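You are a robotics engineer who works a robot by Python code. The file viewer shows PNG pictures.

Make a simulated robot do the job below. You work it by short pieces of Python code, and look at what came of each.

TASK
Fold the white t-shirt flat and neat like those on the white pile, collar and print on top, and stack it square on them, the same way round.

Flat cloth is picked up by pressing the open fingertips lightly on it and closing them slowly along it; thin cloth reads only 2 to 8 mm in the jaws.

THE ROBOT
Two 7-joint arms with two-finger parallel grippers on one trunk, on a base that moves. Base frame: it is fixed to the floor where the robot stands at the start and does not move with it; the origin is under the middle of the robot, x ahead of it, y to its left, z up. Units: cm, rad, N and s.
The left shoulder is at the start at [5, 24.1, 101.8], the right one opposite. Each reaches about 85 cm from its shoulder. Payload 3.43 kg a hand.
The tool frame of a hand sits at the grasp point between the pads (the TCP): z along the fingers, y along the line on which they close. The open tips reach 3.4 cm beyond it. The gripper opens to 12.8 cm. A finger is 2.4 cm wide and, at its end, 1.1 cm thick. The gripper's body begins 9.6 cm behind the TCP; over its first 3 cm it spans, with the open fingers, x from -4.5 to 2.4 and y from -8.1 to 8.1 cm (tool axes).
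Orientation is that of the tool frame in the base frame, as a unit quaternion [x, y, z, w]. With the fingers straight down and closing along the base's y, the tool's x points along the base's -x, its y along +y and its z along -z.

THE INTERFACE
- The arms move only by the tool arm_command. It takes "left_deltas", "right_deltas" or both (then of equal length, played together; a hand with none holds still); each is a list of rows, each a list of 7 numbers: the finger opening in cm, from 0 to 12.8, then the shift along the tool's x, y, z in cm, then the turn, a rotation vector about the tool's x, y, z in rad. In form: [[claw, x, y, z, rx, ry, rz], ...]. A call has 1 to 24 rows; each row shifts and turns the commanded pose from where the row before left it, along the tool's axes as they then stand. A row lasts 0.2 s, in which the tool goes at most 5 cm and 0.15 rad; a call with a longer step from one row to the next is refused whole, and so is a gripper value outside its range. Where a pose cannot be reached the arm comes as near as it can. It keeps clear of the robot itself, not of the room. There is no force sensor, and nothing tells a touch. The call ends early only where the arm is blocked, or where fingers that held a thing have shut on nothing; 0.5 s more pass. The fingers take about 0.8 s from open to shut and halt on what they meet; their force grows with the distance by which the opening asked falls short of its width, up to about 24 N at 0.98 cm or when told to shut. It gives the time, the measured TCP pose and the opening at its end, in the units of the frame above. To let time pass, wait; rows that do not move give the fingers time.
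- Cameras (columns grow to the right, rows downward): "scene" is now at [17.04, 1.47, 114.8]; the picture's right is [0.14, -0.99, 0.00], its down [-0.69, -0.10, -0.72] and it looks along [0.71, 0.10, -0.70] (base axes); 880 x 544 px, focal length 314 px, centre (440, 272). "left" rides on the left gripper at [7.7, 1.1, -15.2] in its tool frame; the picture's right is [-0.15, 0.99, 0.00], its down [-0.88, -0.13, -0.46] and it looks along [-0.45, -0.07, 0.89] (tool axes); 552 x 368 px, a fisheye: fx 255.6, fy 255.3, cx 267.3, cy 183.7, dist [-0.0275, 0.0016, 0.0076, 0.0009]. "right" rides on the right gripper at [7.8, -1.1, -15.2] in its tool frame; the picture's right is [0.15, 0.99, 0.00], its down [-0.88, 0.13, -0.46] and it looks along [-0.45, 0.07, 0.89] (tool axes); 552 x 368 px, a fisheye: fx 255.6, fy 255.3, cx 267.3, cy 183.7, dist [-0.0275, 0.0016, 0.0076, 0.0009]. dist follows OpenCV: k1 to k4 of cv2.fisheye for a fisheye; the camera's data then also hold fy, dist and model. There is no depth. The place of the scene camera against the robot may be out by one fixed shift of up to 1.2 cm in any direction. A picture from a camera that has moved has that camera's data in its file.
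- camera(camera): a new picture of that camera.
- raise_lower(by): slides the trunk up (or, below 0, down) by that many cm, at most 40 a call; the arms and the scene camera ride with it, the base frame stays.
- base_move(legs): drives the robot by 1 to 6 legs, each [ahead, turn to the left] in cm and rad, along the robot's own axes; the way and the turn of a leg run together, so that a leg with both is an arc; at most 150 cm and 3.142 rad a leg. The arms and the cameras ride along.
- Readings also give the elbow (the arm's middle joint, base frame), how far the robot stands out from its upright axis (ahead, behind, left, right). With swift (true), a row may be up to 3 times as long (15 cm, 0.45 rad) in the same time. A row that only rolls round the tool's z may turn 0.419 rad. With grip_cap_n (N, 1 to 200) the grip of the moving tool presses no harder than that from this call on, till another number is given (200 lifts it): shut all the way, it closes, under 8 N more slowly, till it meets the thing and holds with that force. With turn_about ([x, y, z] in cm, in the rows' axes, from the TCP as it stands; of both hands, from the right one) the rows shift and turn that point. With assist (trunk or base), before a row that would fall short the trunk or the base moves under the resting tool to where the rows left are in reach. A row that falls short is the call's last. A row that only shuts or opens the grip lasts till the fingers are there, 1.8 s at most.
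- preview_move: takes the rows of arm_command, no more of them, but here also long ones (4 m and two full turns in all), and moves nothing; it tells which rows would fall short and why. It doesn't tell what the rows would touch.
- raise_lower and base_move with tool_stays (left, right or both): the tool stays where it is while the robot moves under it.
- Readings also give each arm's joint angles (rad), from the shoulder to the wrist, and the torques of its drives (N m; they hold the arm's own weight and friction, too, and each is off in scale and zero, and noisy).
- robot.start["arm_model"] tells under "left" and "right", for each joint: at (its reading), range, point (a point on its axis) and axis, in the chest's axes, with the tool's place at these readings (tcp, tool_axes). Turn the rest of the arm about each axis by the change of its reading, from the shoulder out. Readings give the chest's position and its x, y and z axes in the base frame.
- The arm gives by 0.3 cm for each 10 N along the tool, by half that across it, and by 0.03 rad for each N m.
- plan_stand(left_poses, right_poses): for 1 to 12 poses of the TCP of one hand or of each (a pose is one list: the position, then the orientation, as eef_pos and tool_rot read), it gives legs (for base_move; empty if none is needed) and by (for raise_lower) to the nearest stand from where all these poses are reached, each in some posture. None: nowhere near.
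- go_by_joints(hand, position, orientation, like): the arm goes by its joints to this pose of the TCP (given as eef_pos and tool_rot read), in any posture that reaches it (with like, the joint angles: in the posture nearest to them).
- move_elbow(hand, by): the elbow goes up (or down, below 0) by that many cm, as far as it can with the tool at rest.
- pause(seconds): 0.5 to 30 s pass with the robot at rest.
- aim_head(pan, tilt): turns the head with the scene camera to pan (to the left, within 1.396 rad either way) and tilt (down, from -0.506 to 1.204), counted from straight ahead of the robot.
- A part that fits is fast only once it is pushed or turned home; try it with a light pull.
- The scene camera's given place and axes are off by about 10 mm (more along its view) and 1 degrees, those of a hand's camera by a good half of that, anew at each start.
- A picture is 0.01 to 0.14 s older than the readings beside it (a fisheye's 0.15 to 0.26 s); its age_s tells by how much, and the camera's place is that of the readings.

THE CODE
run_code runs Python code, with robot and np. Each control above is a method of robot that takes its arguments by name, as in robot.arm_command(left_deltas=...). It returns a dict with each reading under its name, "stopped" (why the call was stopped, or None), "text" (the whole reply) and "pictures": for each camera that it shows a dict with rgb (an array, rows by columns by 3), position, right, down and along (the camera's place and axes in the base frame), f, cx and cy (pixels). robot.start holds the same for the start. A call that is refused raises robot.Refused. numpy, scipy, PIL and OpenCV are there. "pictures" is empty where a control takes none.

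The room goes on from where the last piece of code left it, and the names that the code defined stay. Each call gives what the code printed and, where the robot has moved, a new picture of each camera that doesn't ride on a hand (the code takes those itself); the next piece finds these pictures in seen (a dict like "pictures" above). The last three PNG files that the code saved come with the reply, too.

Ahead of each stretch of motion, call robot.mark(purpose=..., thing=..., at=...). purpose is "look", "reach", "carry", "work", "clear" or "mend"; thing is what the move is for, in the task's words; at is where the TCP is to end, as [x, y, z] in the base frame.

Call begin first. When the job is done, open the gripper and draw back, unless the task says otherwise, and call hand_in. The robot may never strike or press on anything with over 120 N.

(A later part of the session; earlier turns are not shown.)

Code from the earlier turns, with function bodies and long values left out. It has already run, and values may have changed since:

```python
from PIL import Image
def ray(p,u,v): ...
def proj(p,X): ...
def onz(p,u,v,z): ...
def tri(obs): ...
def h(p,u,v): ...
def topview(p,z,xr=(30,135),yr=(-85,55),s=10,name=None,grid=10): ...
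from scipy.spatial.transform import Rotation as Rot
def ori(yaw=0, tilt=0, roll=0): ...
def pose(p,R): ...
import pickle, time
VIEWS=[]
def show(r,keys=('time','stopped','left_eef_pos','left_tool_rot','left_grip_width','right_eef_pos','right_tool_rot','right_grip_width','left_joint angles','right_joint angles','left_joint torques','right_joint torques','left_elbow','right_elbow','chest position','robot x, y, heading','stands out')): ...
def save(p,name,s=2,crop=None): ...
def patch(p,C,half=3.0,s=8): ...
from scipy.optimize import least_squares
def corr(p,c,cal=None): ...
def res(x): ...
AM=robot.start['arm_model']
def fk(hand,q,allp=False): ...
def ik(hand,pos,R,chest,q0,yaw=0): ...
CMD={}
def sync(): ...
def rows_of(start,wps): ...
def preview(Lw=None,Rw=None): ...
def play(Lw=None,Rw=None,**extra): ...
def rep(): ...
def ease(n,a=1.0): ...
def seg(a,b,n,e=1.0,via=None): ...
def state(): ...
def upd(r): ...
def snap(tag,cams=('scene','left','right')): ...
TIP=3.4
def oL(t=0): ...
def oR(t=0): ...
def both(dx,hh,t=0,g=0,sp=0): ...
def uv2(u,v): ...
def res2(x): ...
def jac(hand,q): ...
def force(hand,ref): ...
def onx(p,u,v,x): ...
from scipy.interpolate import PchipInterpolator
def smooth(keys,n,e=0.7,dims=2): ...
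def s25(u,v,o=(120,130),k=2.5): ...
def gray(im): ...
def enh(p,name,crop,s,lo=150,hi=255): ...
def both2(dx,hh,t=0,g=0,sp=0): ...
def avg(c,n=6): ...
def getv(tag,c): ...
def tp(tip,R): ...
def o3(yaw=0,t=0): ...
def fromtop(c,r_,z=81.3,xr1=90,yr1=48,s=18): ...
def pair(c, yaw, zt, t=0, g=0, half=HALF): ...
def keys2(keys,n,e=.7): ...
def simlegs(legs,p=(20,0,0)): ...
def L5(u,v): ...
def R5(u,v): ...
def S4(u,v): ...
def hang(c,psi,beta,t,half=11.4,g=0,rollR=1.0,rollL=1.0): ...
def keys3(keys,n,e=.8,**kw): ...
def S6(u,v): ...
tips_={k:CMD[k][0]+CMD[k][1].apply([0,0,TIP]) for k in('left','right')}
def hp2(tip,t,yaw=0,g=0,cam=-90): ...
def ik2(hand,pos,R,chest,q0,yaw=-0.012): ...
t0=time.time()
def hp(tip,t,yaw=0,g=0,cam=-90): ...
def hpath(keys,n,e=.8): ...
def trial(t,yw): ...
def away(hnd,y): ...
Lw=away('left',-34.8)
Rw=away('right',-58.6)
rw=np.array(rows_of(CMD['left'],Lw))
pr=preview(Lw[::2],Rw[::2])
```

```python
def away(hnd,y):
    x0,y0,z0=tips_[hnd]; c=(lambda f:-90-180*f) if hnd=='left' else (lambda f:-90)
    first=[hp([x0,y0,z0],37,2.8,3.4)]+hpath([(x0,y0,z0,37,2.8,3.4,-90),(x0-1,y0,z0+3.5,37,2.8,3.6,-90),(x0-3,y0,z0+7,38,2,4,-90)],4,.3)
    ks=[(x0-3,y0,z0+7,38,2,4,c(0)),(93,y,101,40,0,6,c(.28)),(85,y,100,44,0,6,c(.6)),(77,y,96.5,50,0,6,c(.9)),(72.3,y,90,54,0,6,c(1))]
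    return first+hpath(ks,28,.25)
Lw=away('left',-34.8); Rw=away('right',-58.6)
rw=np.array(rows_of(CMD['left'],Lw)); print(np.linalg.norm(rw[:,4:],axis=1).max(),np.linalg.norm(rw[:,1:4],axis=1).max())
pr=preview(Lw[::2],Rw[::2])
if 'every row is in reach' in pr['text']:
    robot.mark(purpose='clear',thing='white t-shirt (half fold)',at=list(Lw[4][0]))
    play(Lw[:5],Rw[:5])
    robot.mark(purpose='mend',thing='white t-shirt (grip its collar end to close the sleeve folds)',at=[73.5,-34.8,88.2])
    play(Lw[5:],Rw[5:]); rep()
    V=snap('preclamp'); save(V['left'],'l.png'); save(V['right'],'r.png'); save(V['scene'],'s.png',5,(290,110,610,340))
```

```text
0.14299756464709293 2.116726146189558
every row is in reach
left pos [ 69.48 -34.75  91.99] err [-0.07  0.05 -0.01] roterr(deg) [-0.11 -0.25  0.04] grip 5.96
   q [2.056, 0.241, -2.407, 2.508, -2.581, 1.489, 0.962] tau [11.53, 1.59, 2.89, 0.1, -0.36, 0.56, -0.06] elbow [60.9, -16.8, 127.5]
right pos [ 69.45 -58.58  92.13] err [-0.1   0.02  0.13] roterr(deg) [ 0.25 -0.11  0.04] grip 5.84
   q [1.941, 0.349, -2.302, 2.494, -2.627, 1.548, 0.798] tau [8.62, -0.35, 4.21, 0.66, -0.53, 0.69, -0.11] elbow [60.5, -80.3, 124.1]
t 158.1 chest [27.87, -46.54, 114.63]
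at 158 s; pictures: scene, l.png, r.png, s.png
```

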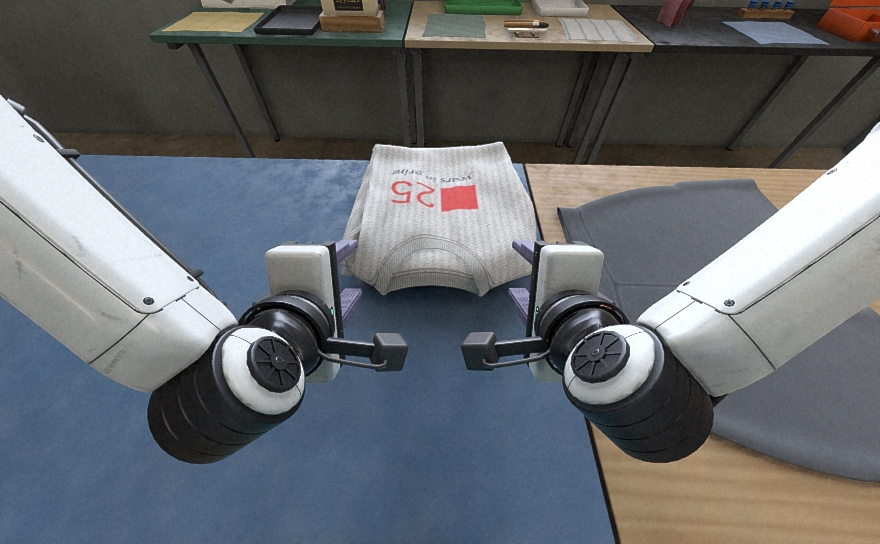

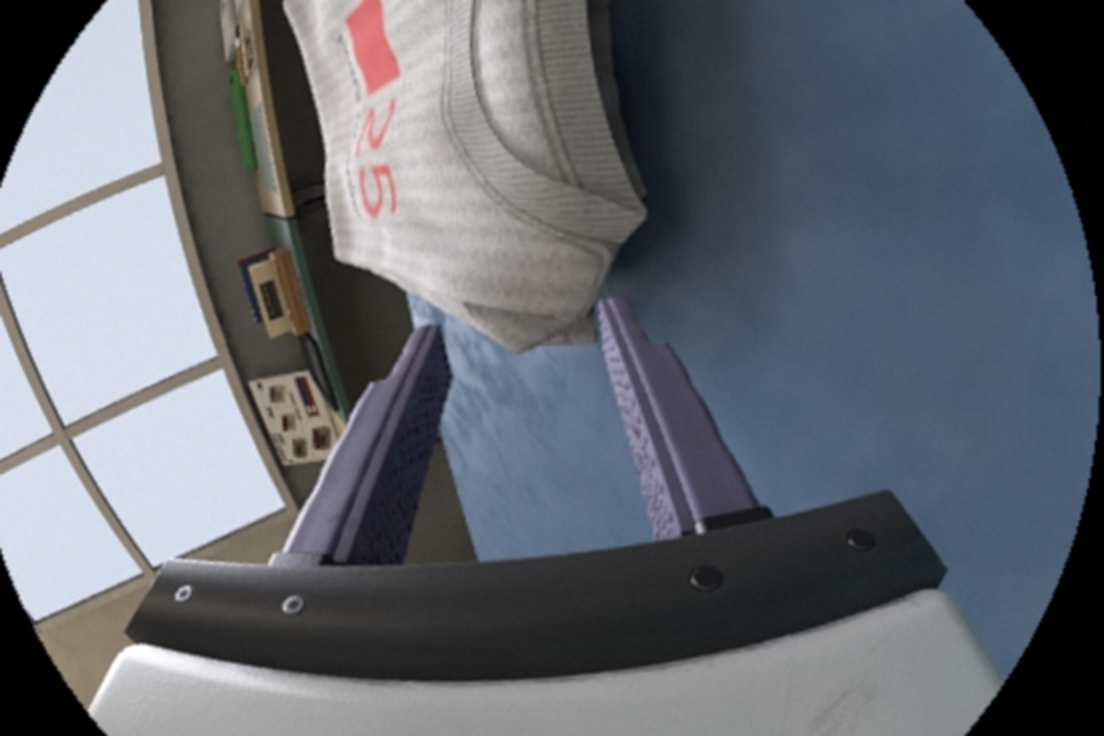

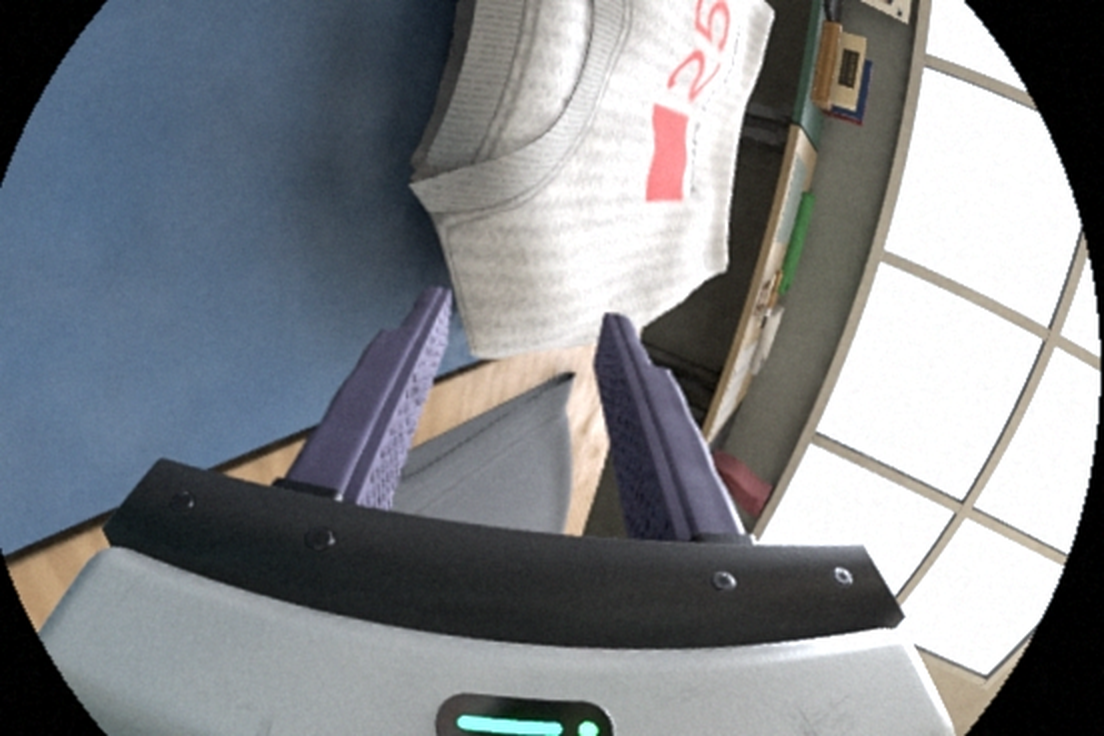

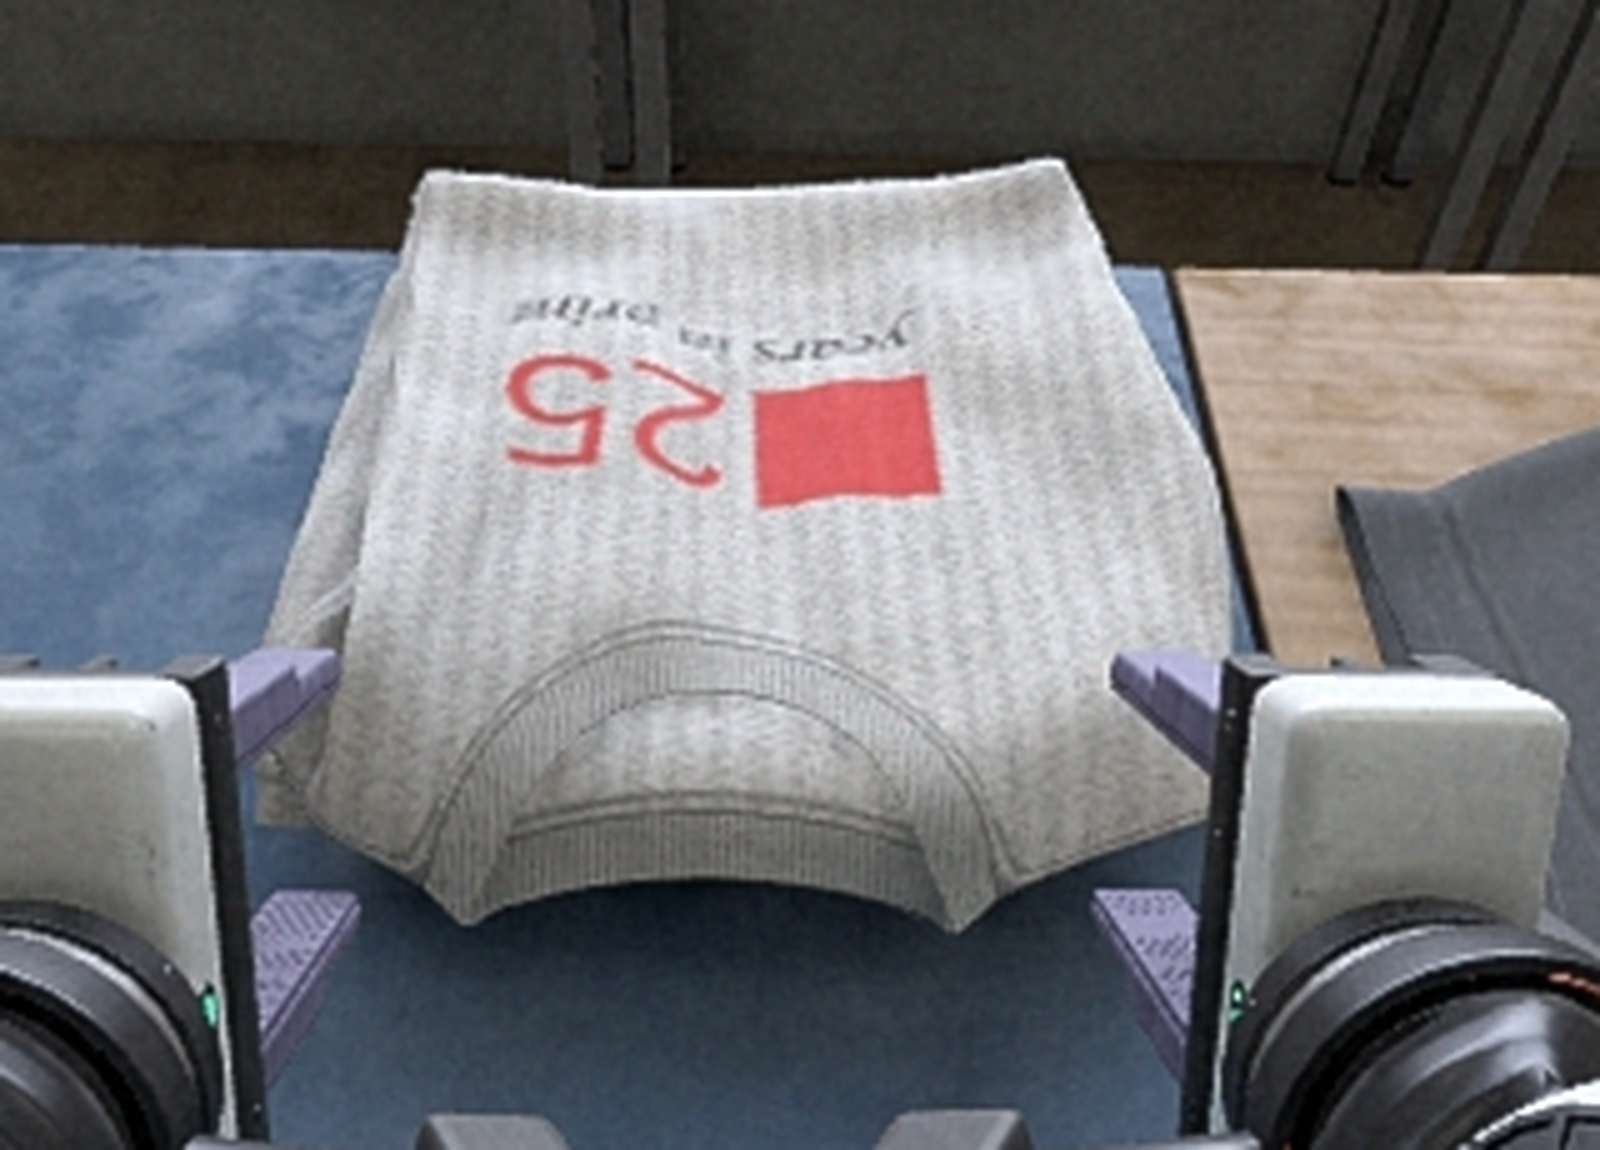

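```python
Sv=avg('scene',4); Lv=avg('left',6); Rv=avg('right',6); So=getv('lay3c','scene')
def O6(u,v): return (So,320+u/6-.42,110+v/6-.42)
def S5(u,v): return (Sv,290+u/5-.4,110+v/5-.4)
for n,o in {'L crease':[O6(195,985),h(Lv,594,308)],'L hem':[O6(130,990),h(Lv,597,343)],'L colbase':[O6(330,1050),h(Lv,620,243)],'L tip':[O6(378,1110),h(Lv,647,213)],'L wing':[O6(122,845),h(Lv,519,352)],
 'R tip':[O6(968,1122),h(Rv,410,185)],'R colbase':[O6(1015,1080),h(Rv,432,217)],'R corner':[O6(1297,968),h(Rv,472,356)],'far L':[S5(428,172),h(Lv,335,260)],'far R':[S5(1062,160),h(Rv,727,268),],'sq':[S5(942,492),h(Rv,645,200)]}.items(): print(n,tri(o))
enh(Lv,'l.png',(200,60,360,220),6,20,200); enh(Rv,'r.png',(170,50,330,210),6,20,230)
```

```text
L crease (array([ 76.99, -32.4 ,  82.22]), [0.01, 0.01])
L hem (array([ 76.14, -30.84,  83.03]), [0.07, 0.07])
L colbase (array([ 75.18, -36.29,  81.54]), [0.09, 0.09])
L tip (array([ 73.42, -37.87,  81.18]), [0.0, 0.0])
L wing (array([ 78.29, -31.11,  86.74]), [0.06, 0.06])
R tip (array([ 71.26, -53.94,  83.95]), [0.05, 0.05])
R colbase (array([ 71.98, -55.19,  84.8 ]), [0.11, 0.11])
R corner (array([ 75.62, -63.09,  84.97]), [0.02, 0.02])
far L (array([106.26, -33.86,  89.07]), [0.0, 0.0])
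far R (array([105.51, -60.39,  90.26]), [0.04, 0.04])
sq (array([ 88.08, -54.36,  87.45]), [0.02, 0.02])
at 158 s; pictures: l.png, r.png
```

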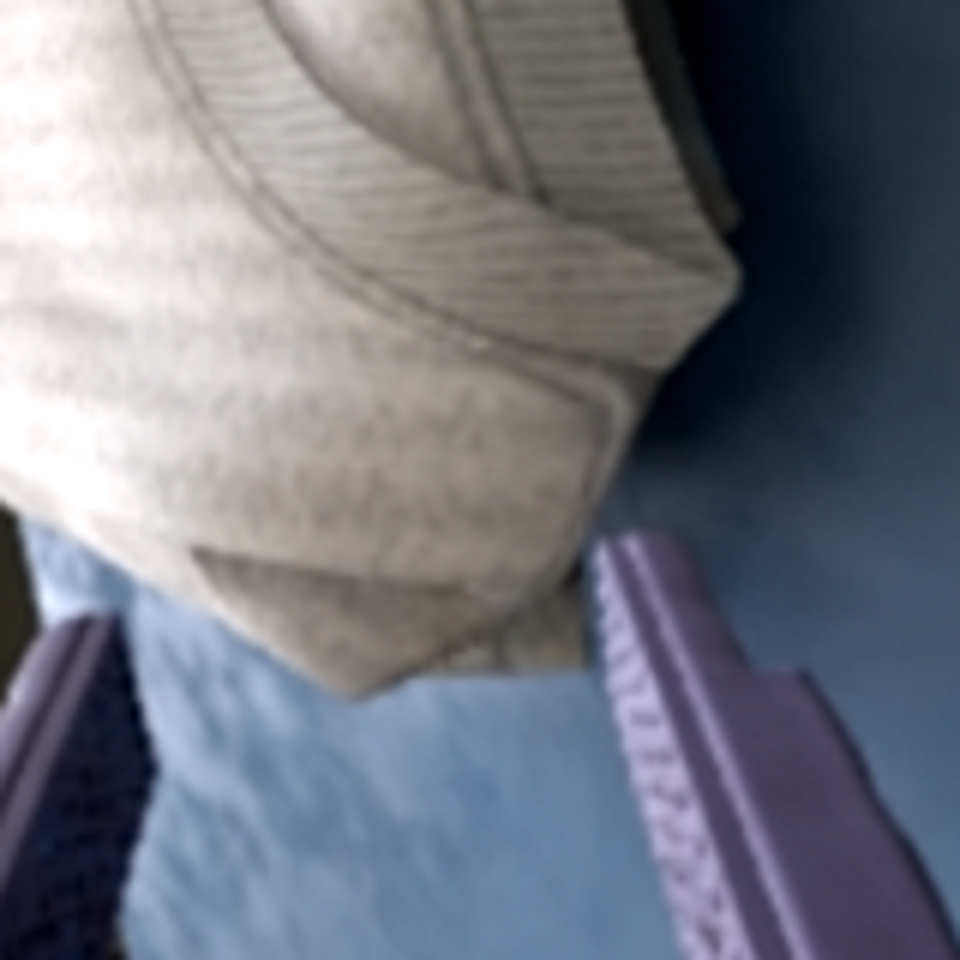

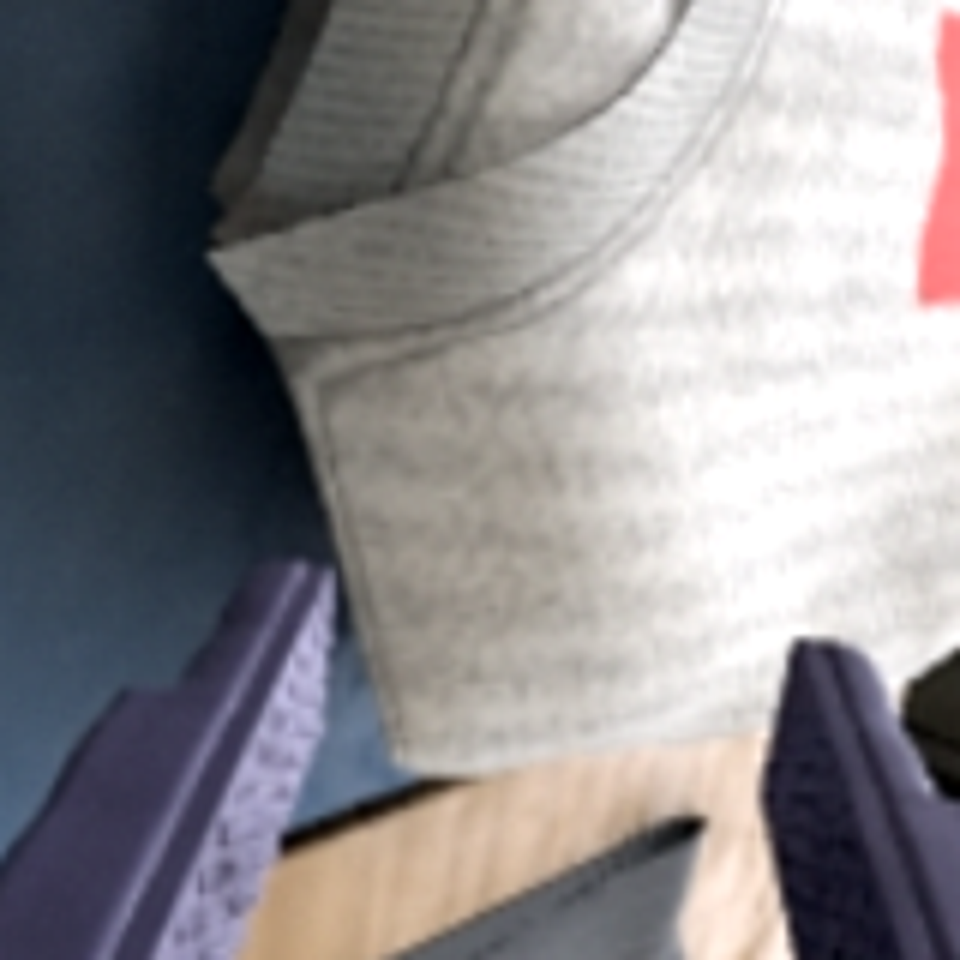

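```python
Sv=avg('scene',3); Lv=avg('left',3); Rv=avg('right',3)
save(Sv,'s.png',2); save(Lv,'l.png',2); save(Rv,'r.png',2)
rep()
```

```text
left pos [ 69.48 -34.75  91.99] err [-0.07  0.05 -0.01] roterr(deg) [-0.11 -0.25  0.04] grip 5.96
   q [2.056, 0.241, -2.407, 2.508, -2.581, 1.489, 0.962] tau [11.53, 1.59, 2.89, 0.1, -0.36, 0.56, -0.06] elbow [60.9, -16.8, 127.5]
right pos [ 69.45 -58.58  92.13] err [-0.1   0.02  0.13] roterr(deg) [ 0.25 -0.11  0.04] grip 5.84
   q [1.941, 0.349, -2.302, 2.494, -2.627, 1.548, 0.798] tau [8.62, -0.35, 4.21, 0.66, -0.53, 0.69, -0.11] elbow [60.5, -80.3, 124.1]
t 158.1 chest [27.87, -46.54, 114.63]
at 158 s; pictures: s.png, l.png, r.png
```

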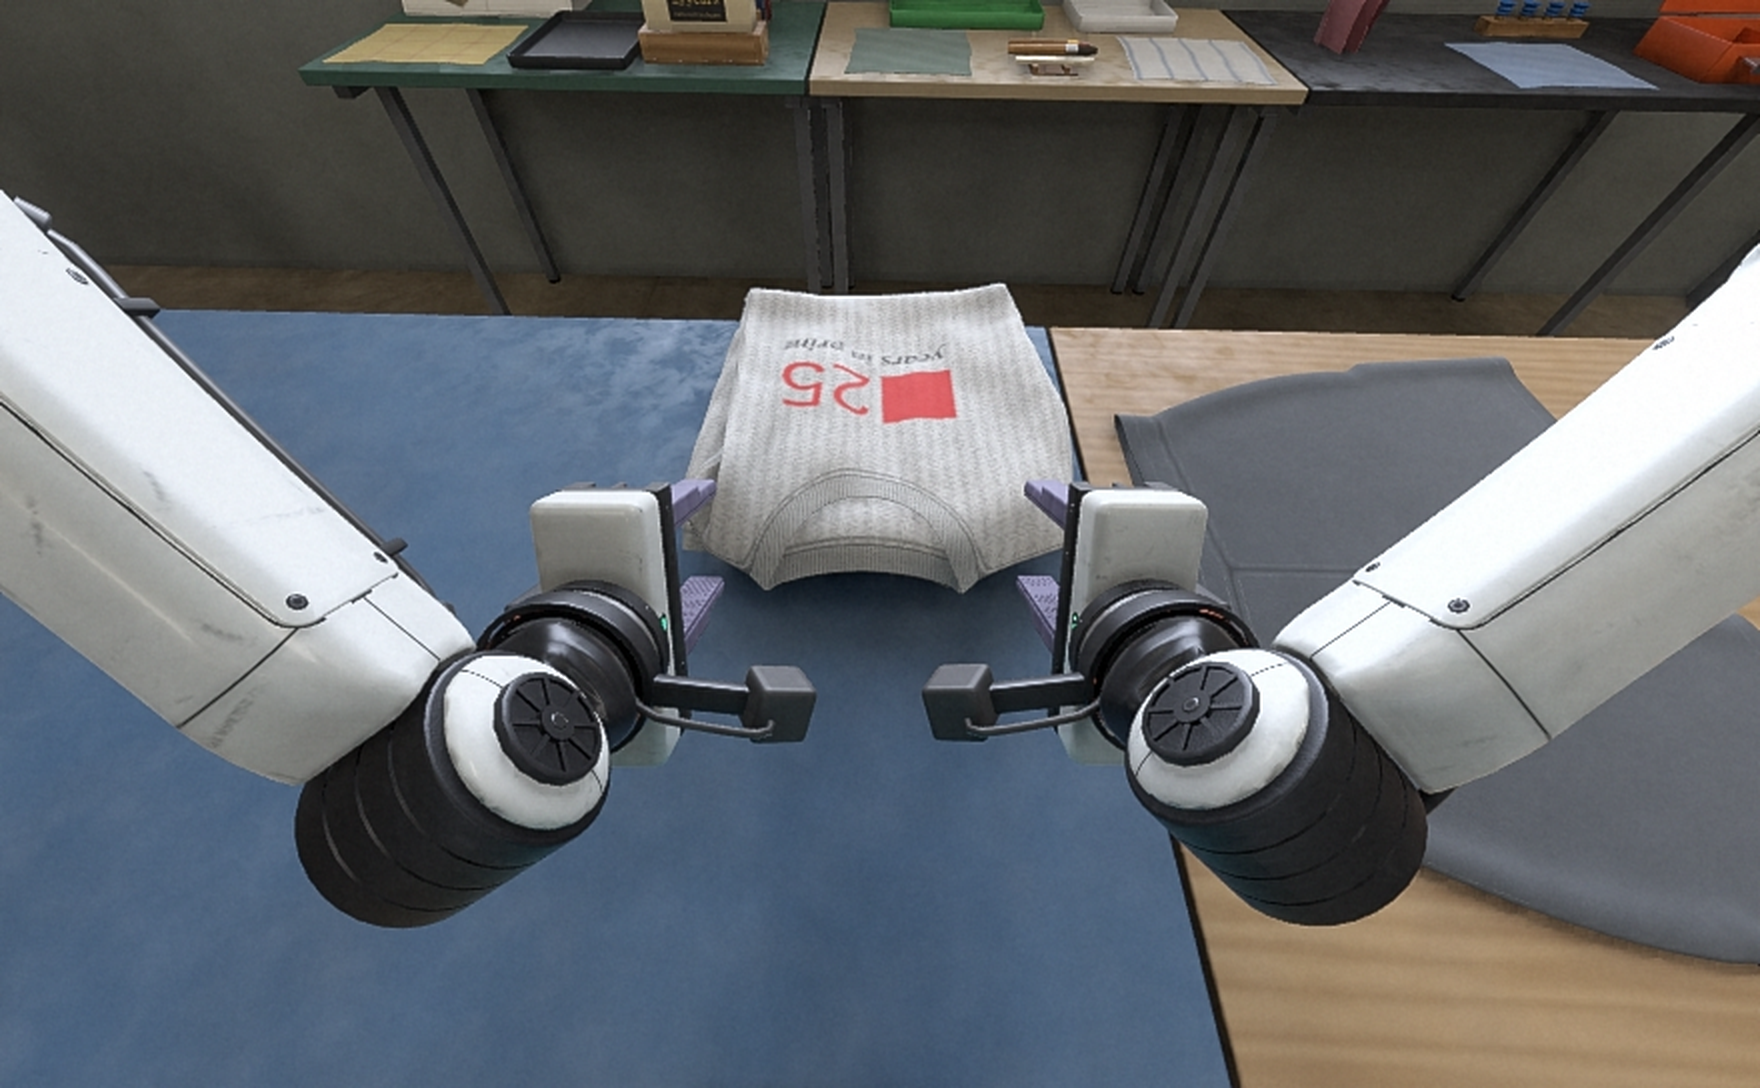

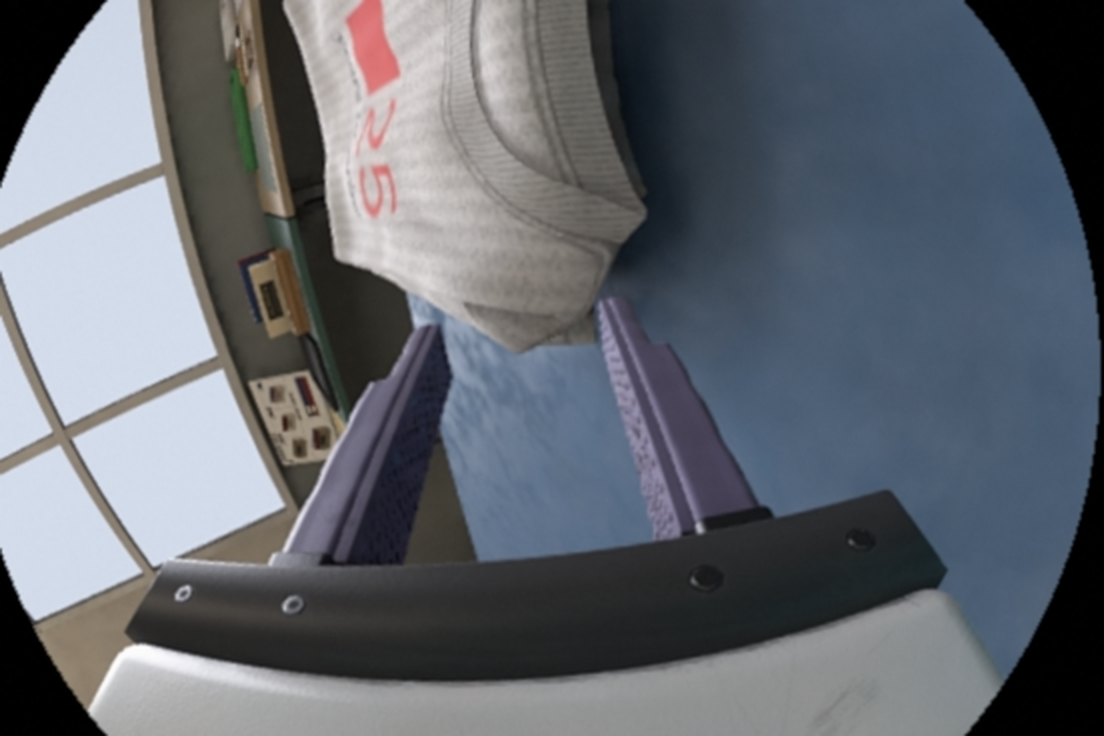

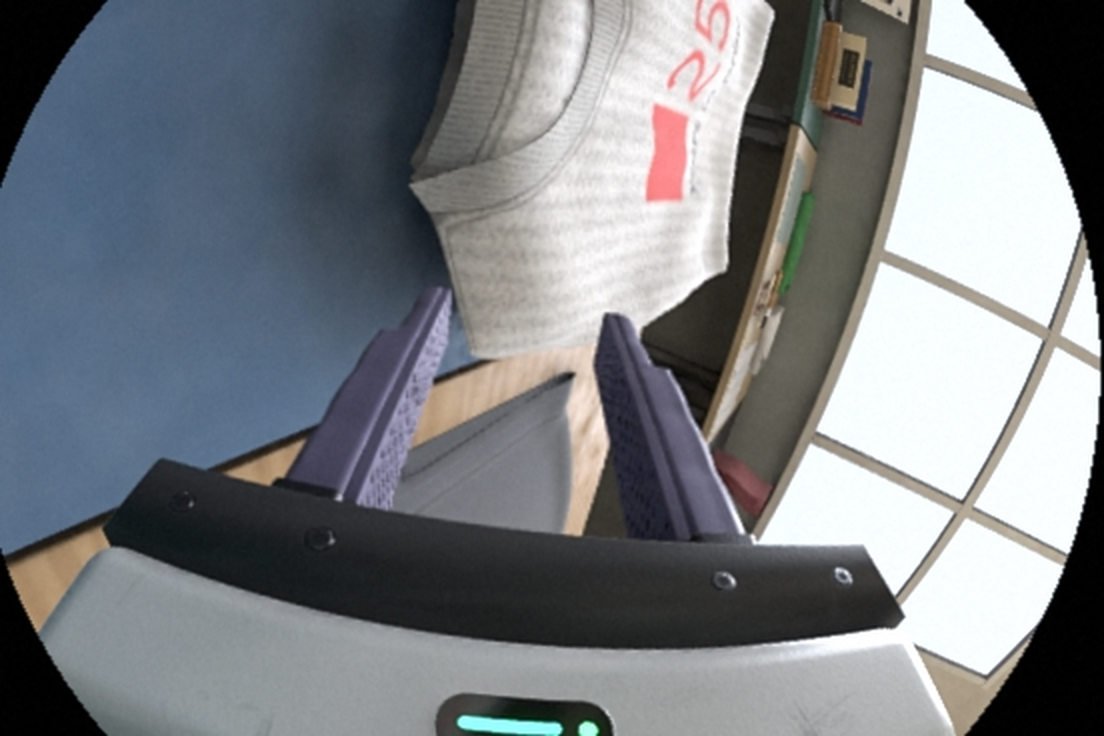

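```python
Sv=avg('scene',8); Lv=avg('left',8); Rv=avg('right',8)
enh(Sv,'s.png',(325,130,555,320),6,40,240)
enh(Lv,'l.png',(130,0,370,200),5,20,220)
enh(Rv,'r.png',(180,0,400,200),5,20,250)
print(Sv['position'],Lv['position'],Rv['position'])
```

```text
[ 44.29 -46.88 125.46] [ 56.63 -42.56  99.56] [ 56.71 -50.86 100.44]
at 158 s; pictures: s.png, l.png, r.png
```

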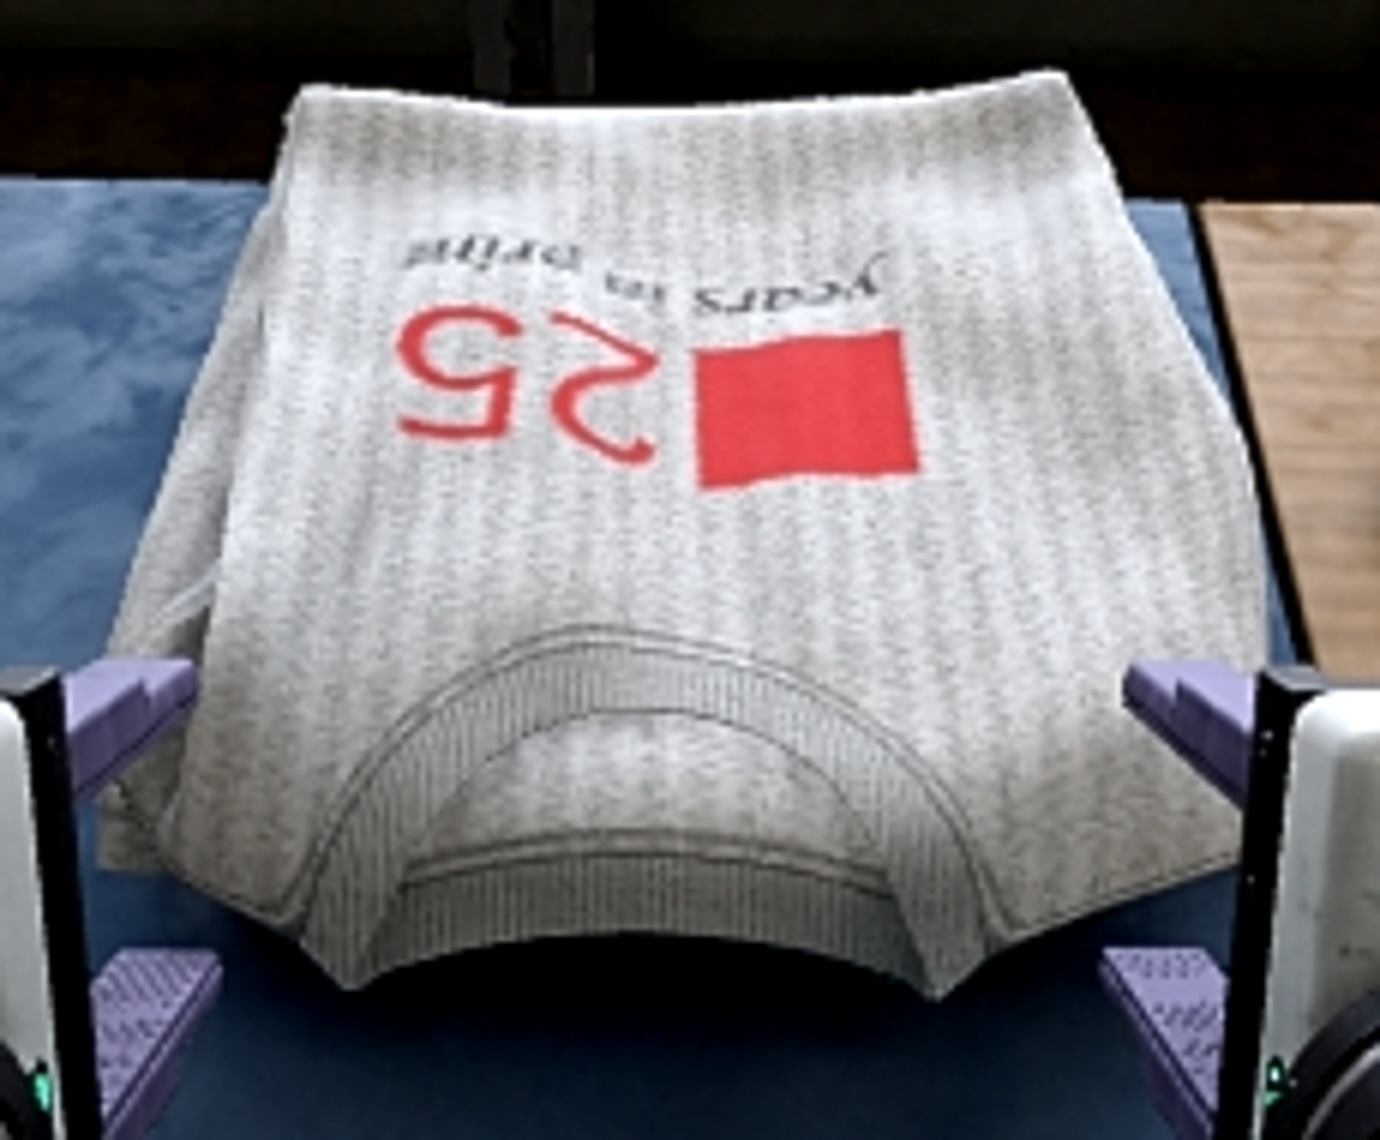

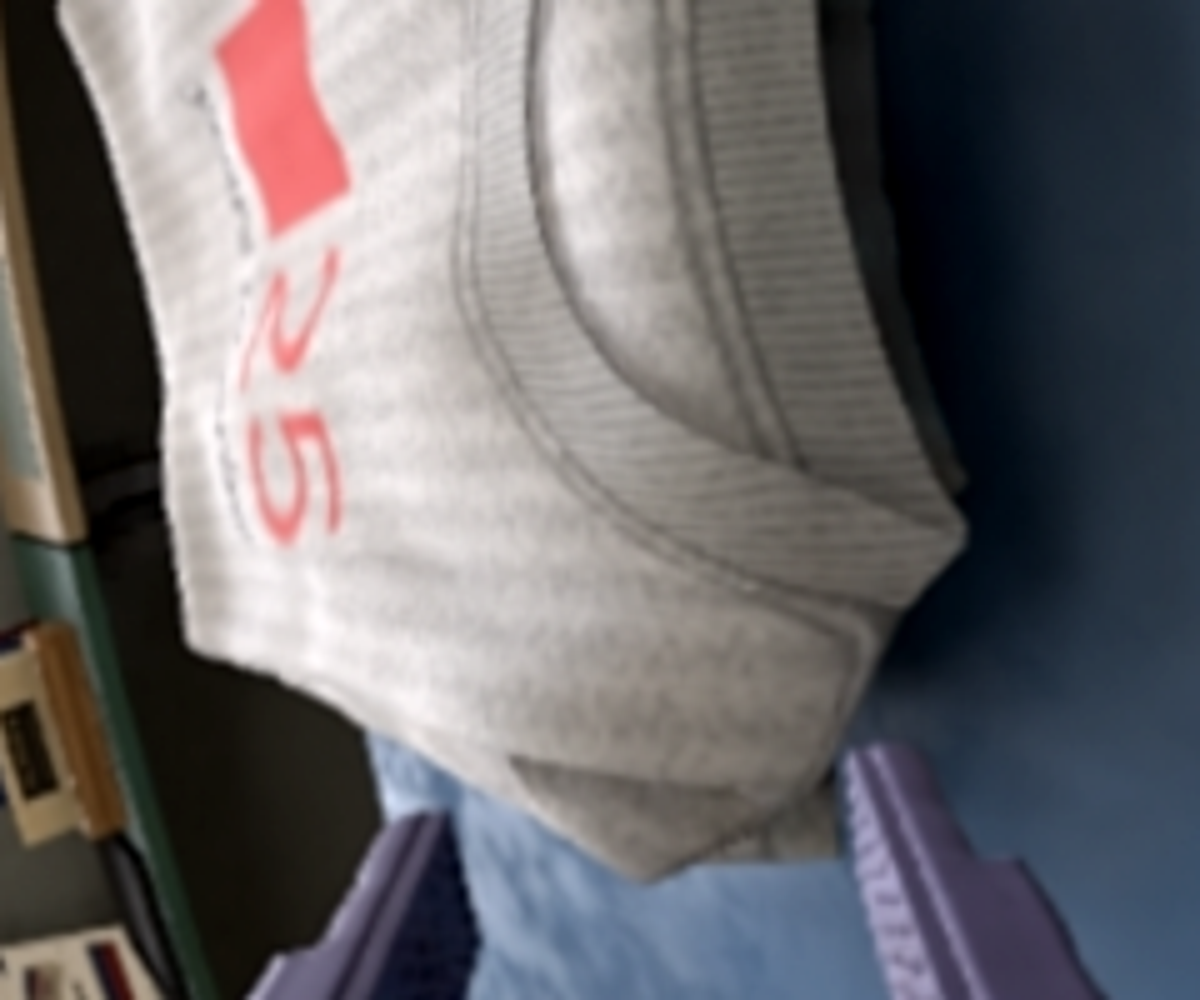

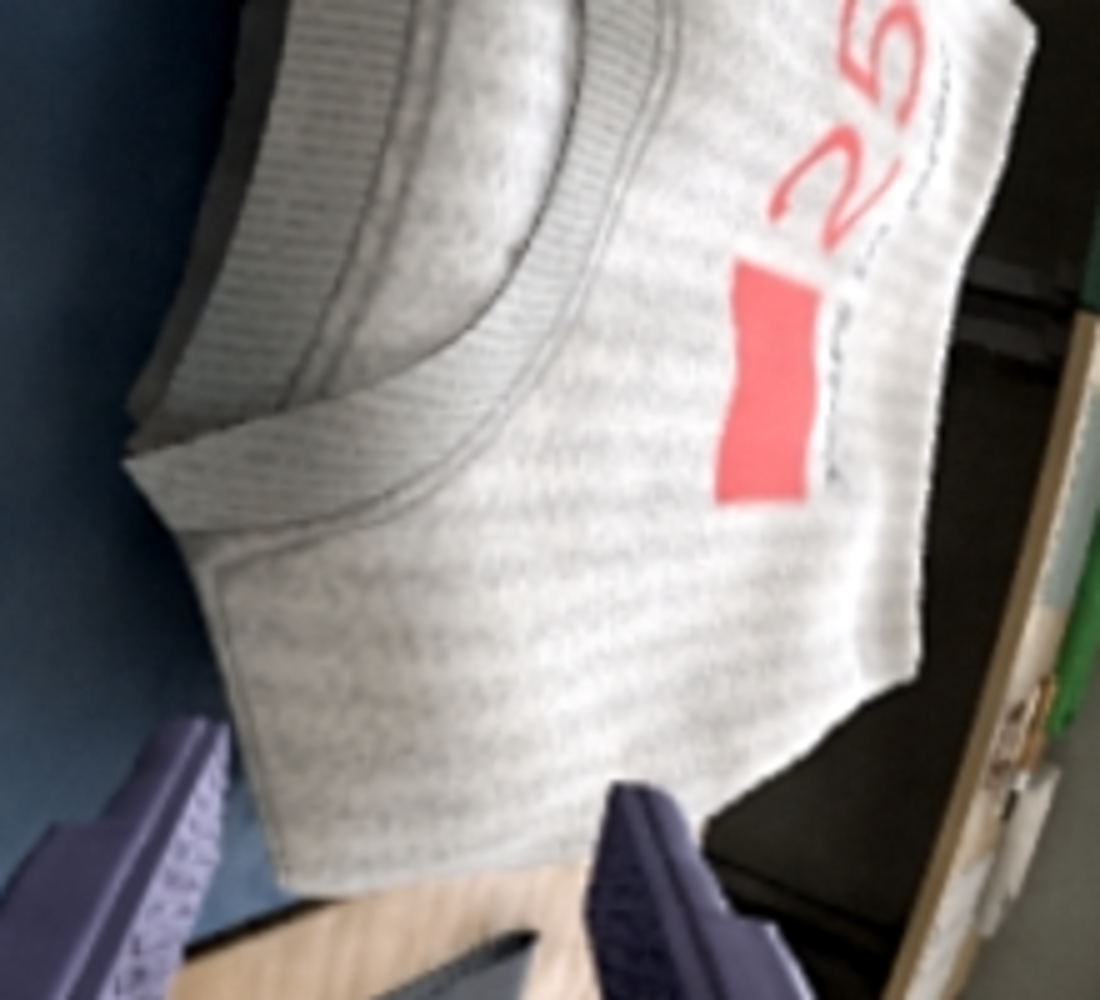

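```python
def gam(p,name,crop,s,g=.5,lo=10,hi=200,rot=0):
    a=p['rgb'][crop[1]:crop[3],crop[0]:crop[2]].astype(np.float32)
    a=np.clip((a-lo)/(hi-lo),0,1)**g*255
    im=Image.fromarray(a.astype(np.uint8)).resize((int(a.shape[1]*s),int(a.shape[0]*s)),Image.BICUBIC)
    if rot: im=im.rotate(rot,expand=True)
    im.save(name)
Lv=avg('left',16); Rv=avg('right',16)
gam(Lv,'l.png',(240,0,350,190),7,.7,15,130,-90)
gam(Rv,'r.png',(185,0,280,190),7,.7,15,150,90)
print([v['tag'] for v in VIEWS])
```

```text
['start', 'raised', 'fwd', 'fwd_head', 'hover1', 'press1', 'pinch1', 'lift1a', 'lift1b', 'lay1', 'hover2', 'press2', 'pinch2', 'lift2a', 'lift2b', 'lay2', 'hover3', 'press3', 'pinch3', 'lift3a', 'lift3b', 'turn3', 'arrive', 'arrive2', 'lay3a', 'tilt1', 'level2', 'lay3b', 'lay3c', 'preclamp']
at 158 s; pictures: l.png, r.png
```

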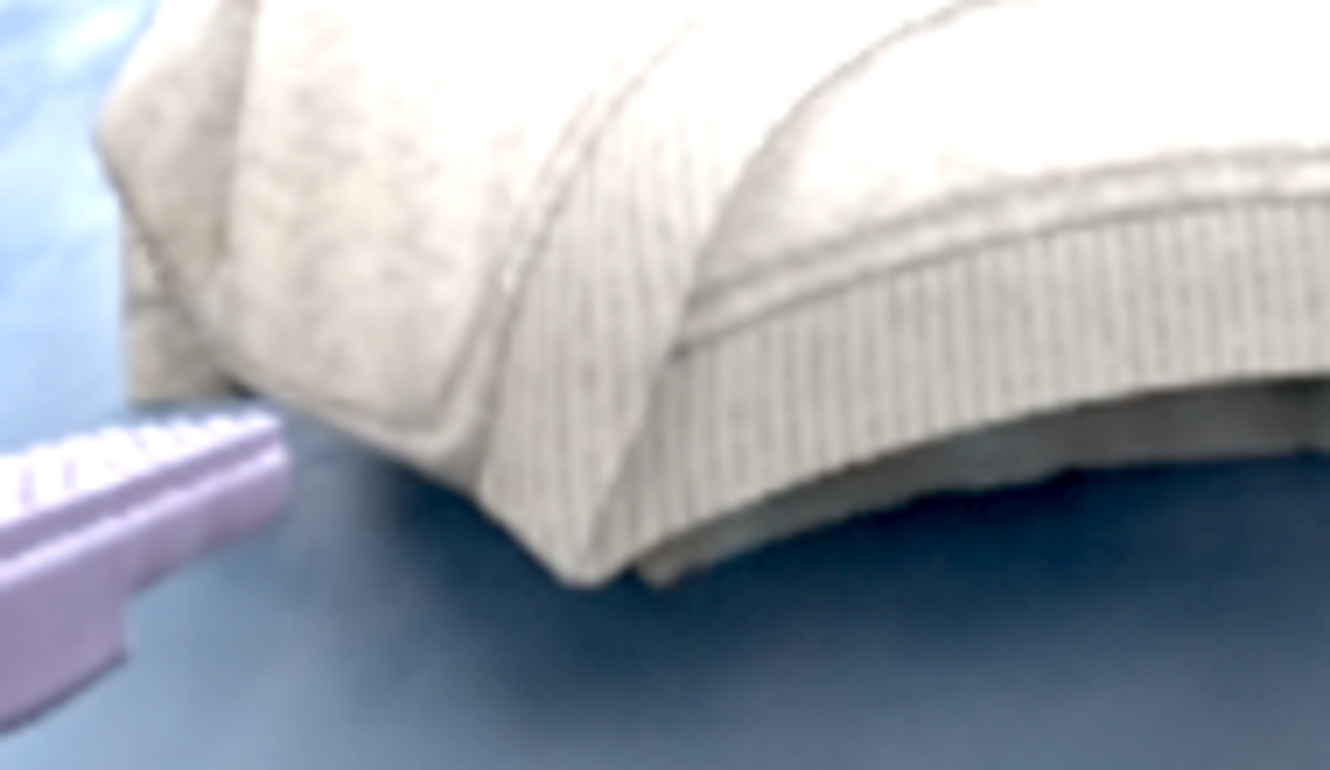

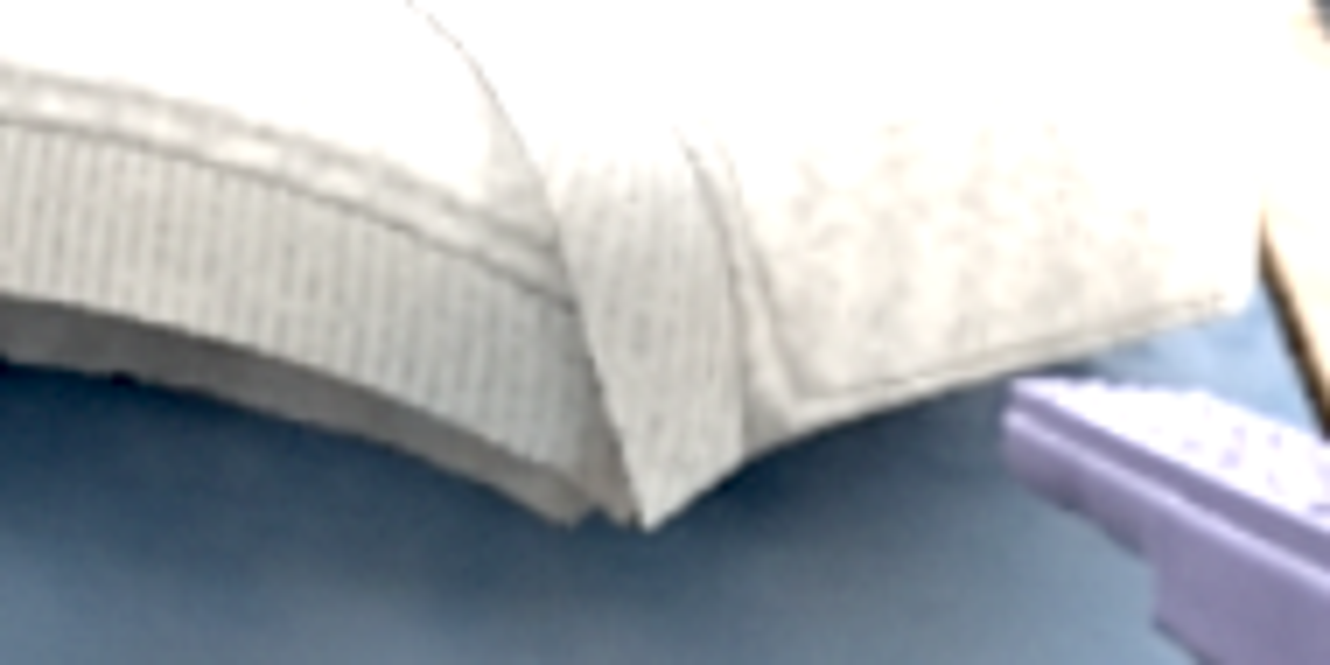

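```python
sync()
def both(keys,n,e=.8):
    # keys: (xL,yL,zL,xR,yR,zR,t,g)
    L=hpath([(k[0],k[1],k[2],k[6],0,k[7],-270) for k in keys],n,e)
    R=hpath([(k[3],k[4],k[5],k[6],0,k[7],-90) for k in keys],n,e)
    return L,R
def tipof(hand):
    p,R,g=CMD[hand]; return p+R.apply([0,0,TIP])
print(tipof('left'),tipof('right'))
Lw=seg(CMD['left'],hp((70.3,-35.2,83.7),61,0,4.5,-270),5,.8)
Rw=seg(CMD['right'],hp((70.3,-58.2,83.7),61,0,4.5,-90),5,.8)
pr=preview(Lw,Rw)
print({k:v for k,v in pr.items() if k not in('text','pictures')})
for hnd in('left','right'):
    print([ (j['range']) for j in robot.start['arm_model'][hnd]['joints']] if 'joints' in robot.start['arm_model'][hnd] else robot.start['arm_model'][hnd])
```

```text
[ 72.24 -34.75  90.  ] [ 72.2  -58.57  90.14]
every row is in reach
{'stopped': None, 'every row is in reach': ''}
{'at': [2.73214, 0.62378, -2.16107, 1.56504, -0.7011, 1.79961, -2.37958], 'range': [[-1.15192, 2.96706], [-0.40143, 2.56563], [-2.56563, 2.56563], [0.03491, 2.51327], [-2.86234, 2.86234], [-2.00713, 2.00713], [-3.00197, 3.00197]], 'point': [[5.0, 17.68, 0.0], [5.0, 24.12, 0.0], [8.01, 29.55, 6.92], [16.43, 40.87, 23.53], [23.84, 35.61, 27.2], [38.23, 21.92, 31.85], [38.23, 21.91, 26.35]], 'axis': [[0.0, -1.0, 0.0], [-0.9173, 0.0, 0.3981], [-0.3232, -0.5841, -0.7446], [0.6327, 0.4518, -0.629], [-0.7056, 0.671, -0.2277], [0.6893, 0.7244, -0.0012], [0.0002, 0.0015, 1.0]], 'slides': [False, False, False, False, False, False, False], 'tcp': [38.23, 21.88, 8.25], 'tool_axes': [[-1.0, -0.0014, 0.0002], [-0.0014, 1.0, -0.0015], [-0.0002, -0.0015, -1.0]]}
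{'at': [2.61433, 0.49131, -1.92353, 1.6544, -0.66898, 1.71601, -2.08148], 'range': [[-1.15192, 2.96706], [-0.40143, 2.56563], [-2.56563, 2.56563], [0.03491, 2.51327], [-2.86234, 2.86234], [-2.00713, 2.00713], [-3.00197, 3.00197]], 'point': [[5.0, -17.67, 0.0], [5.0, -24.11, 0.0], [9.13, -28.5, 7.09], [19.79, -37.08, 24.04], [25.4, -29.59, 26.98], [35.24, -11.97, 29.92], [35.24, -11.97, 24.42]], 'axis': [[0.0, -1.0, 0.0], [0.8642, 0.0, -0.5031], [0.4436, -0.4717, 0.762], [-0.729, 0.3047, 0.613], [0.4825, 0.8639, 0.1444], [-0.873, 0.4877, -0.0009], [0.0006, -0.0007, -1.0]], 'slides': [False, False, False, False, False, False, False], 'tcp': [35.25, -11.98, 6.32], 'tool_axes': [[-1.0, -0.0012, -0.0006], [-0.0012, 1.0, -0.0007], [0.0006, -0.0007, -1.0]]}
at 158 s; pictures: scene
```

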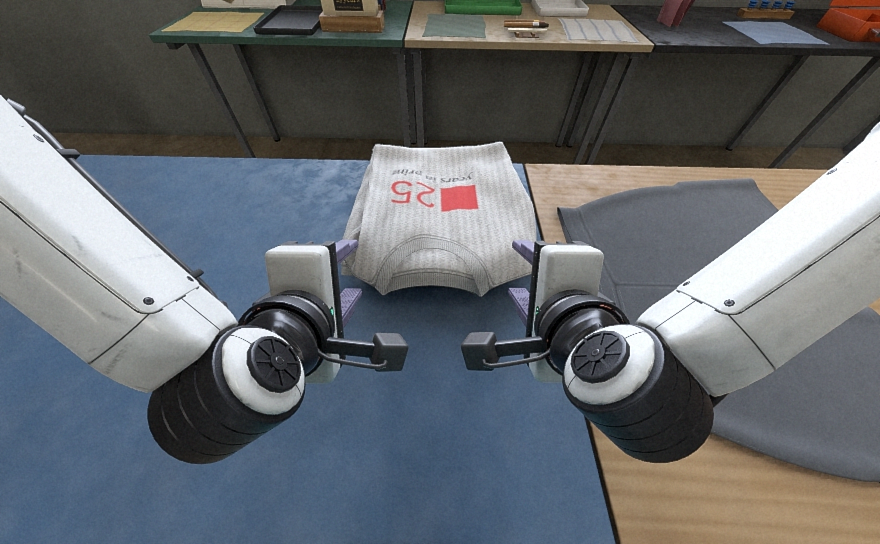

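```python
Lv0,Rv0,Sv0=Lv,Rv,Sv
robot.mark(purpose='mend',thing='white t-shirt: reach under its overhanging collar end',at=[67.1,-46.7,85.3])
Lw=seg(CMD['left'],hp((70.1,-35.2,83.7),61,0,4.5,-270),5,.8)
Rw=seg(CMD['right'],hp((70.1,-58.2,83.7),61,0,4.5,-90),5,.8)
r=play(Lw,Rw); rep()
V=snap('preclamp2')
Sv=avg('scene',6); Lv=avg('left',12); Rv=avg('right',12)
gam(Lv,'l.png',(150,0,370,230),5,.8,15,220,-90)
gam(Rv,'r.png',(160,0,380,230),5,.8,15,240,90)
```

```text
left pos [ 67.11 -35.23  85.41] err [-0.02 -0.03  0.06] roterr(deg) [0.21 0.25 0.12] grip 4.65
   q [1.731, 0.042, -2.553, 2.412, -2.796, 1.805, 1.155] tau [12.07, 1.23, 2.4, 2.72, -0.24, 0.78, -0.08] elbow [64.1, -22.8, 117.9]
right pos [ 67.19 -58.23  85.3 ] err [ 0.06 -0.03 -0.05] roterr(deg) [-0.11  0.07  0.03] grip 4.65
   q [1.696, 0.096, -2.525, 2.398, -2.862, 1.801, 1.066] tau [9.13, 0.17, 3.63, 2.29, -0.26, 0.78, -0.15] elbow [63.4, -73.0, 116.8]
t 159.6 chest [27.86, -46.54, 114.58]
at 160 s; pictures: scene, l.png, r.png
```

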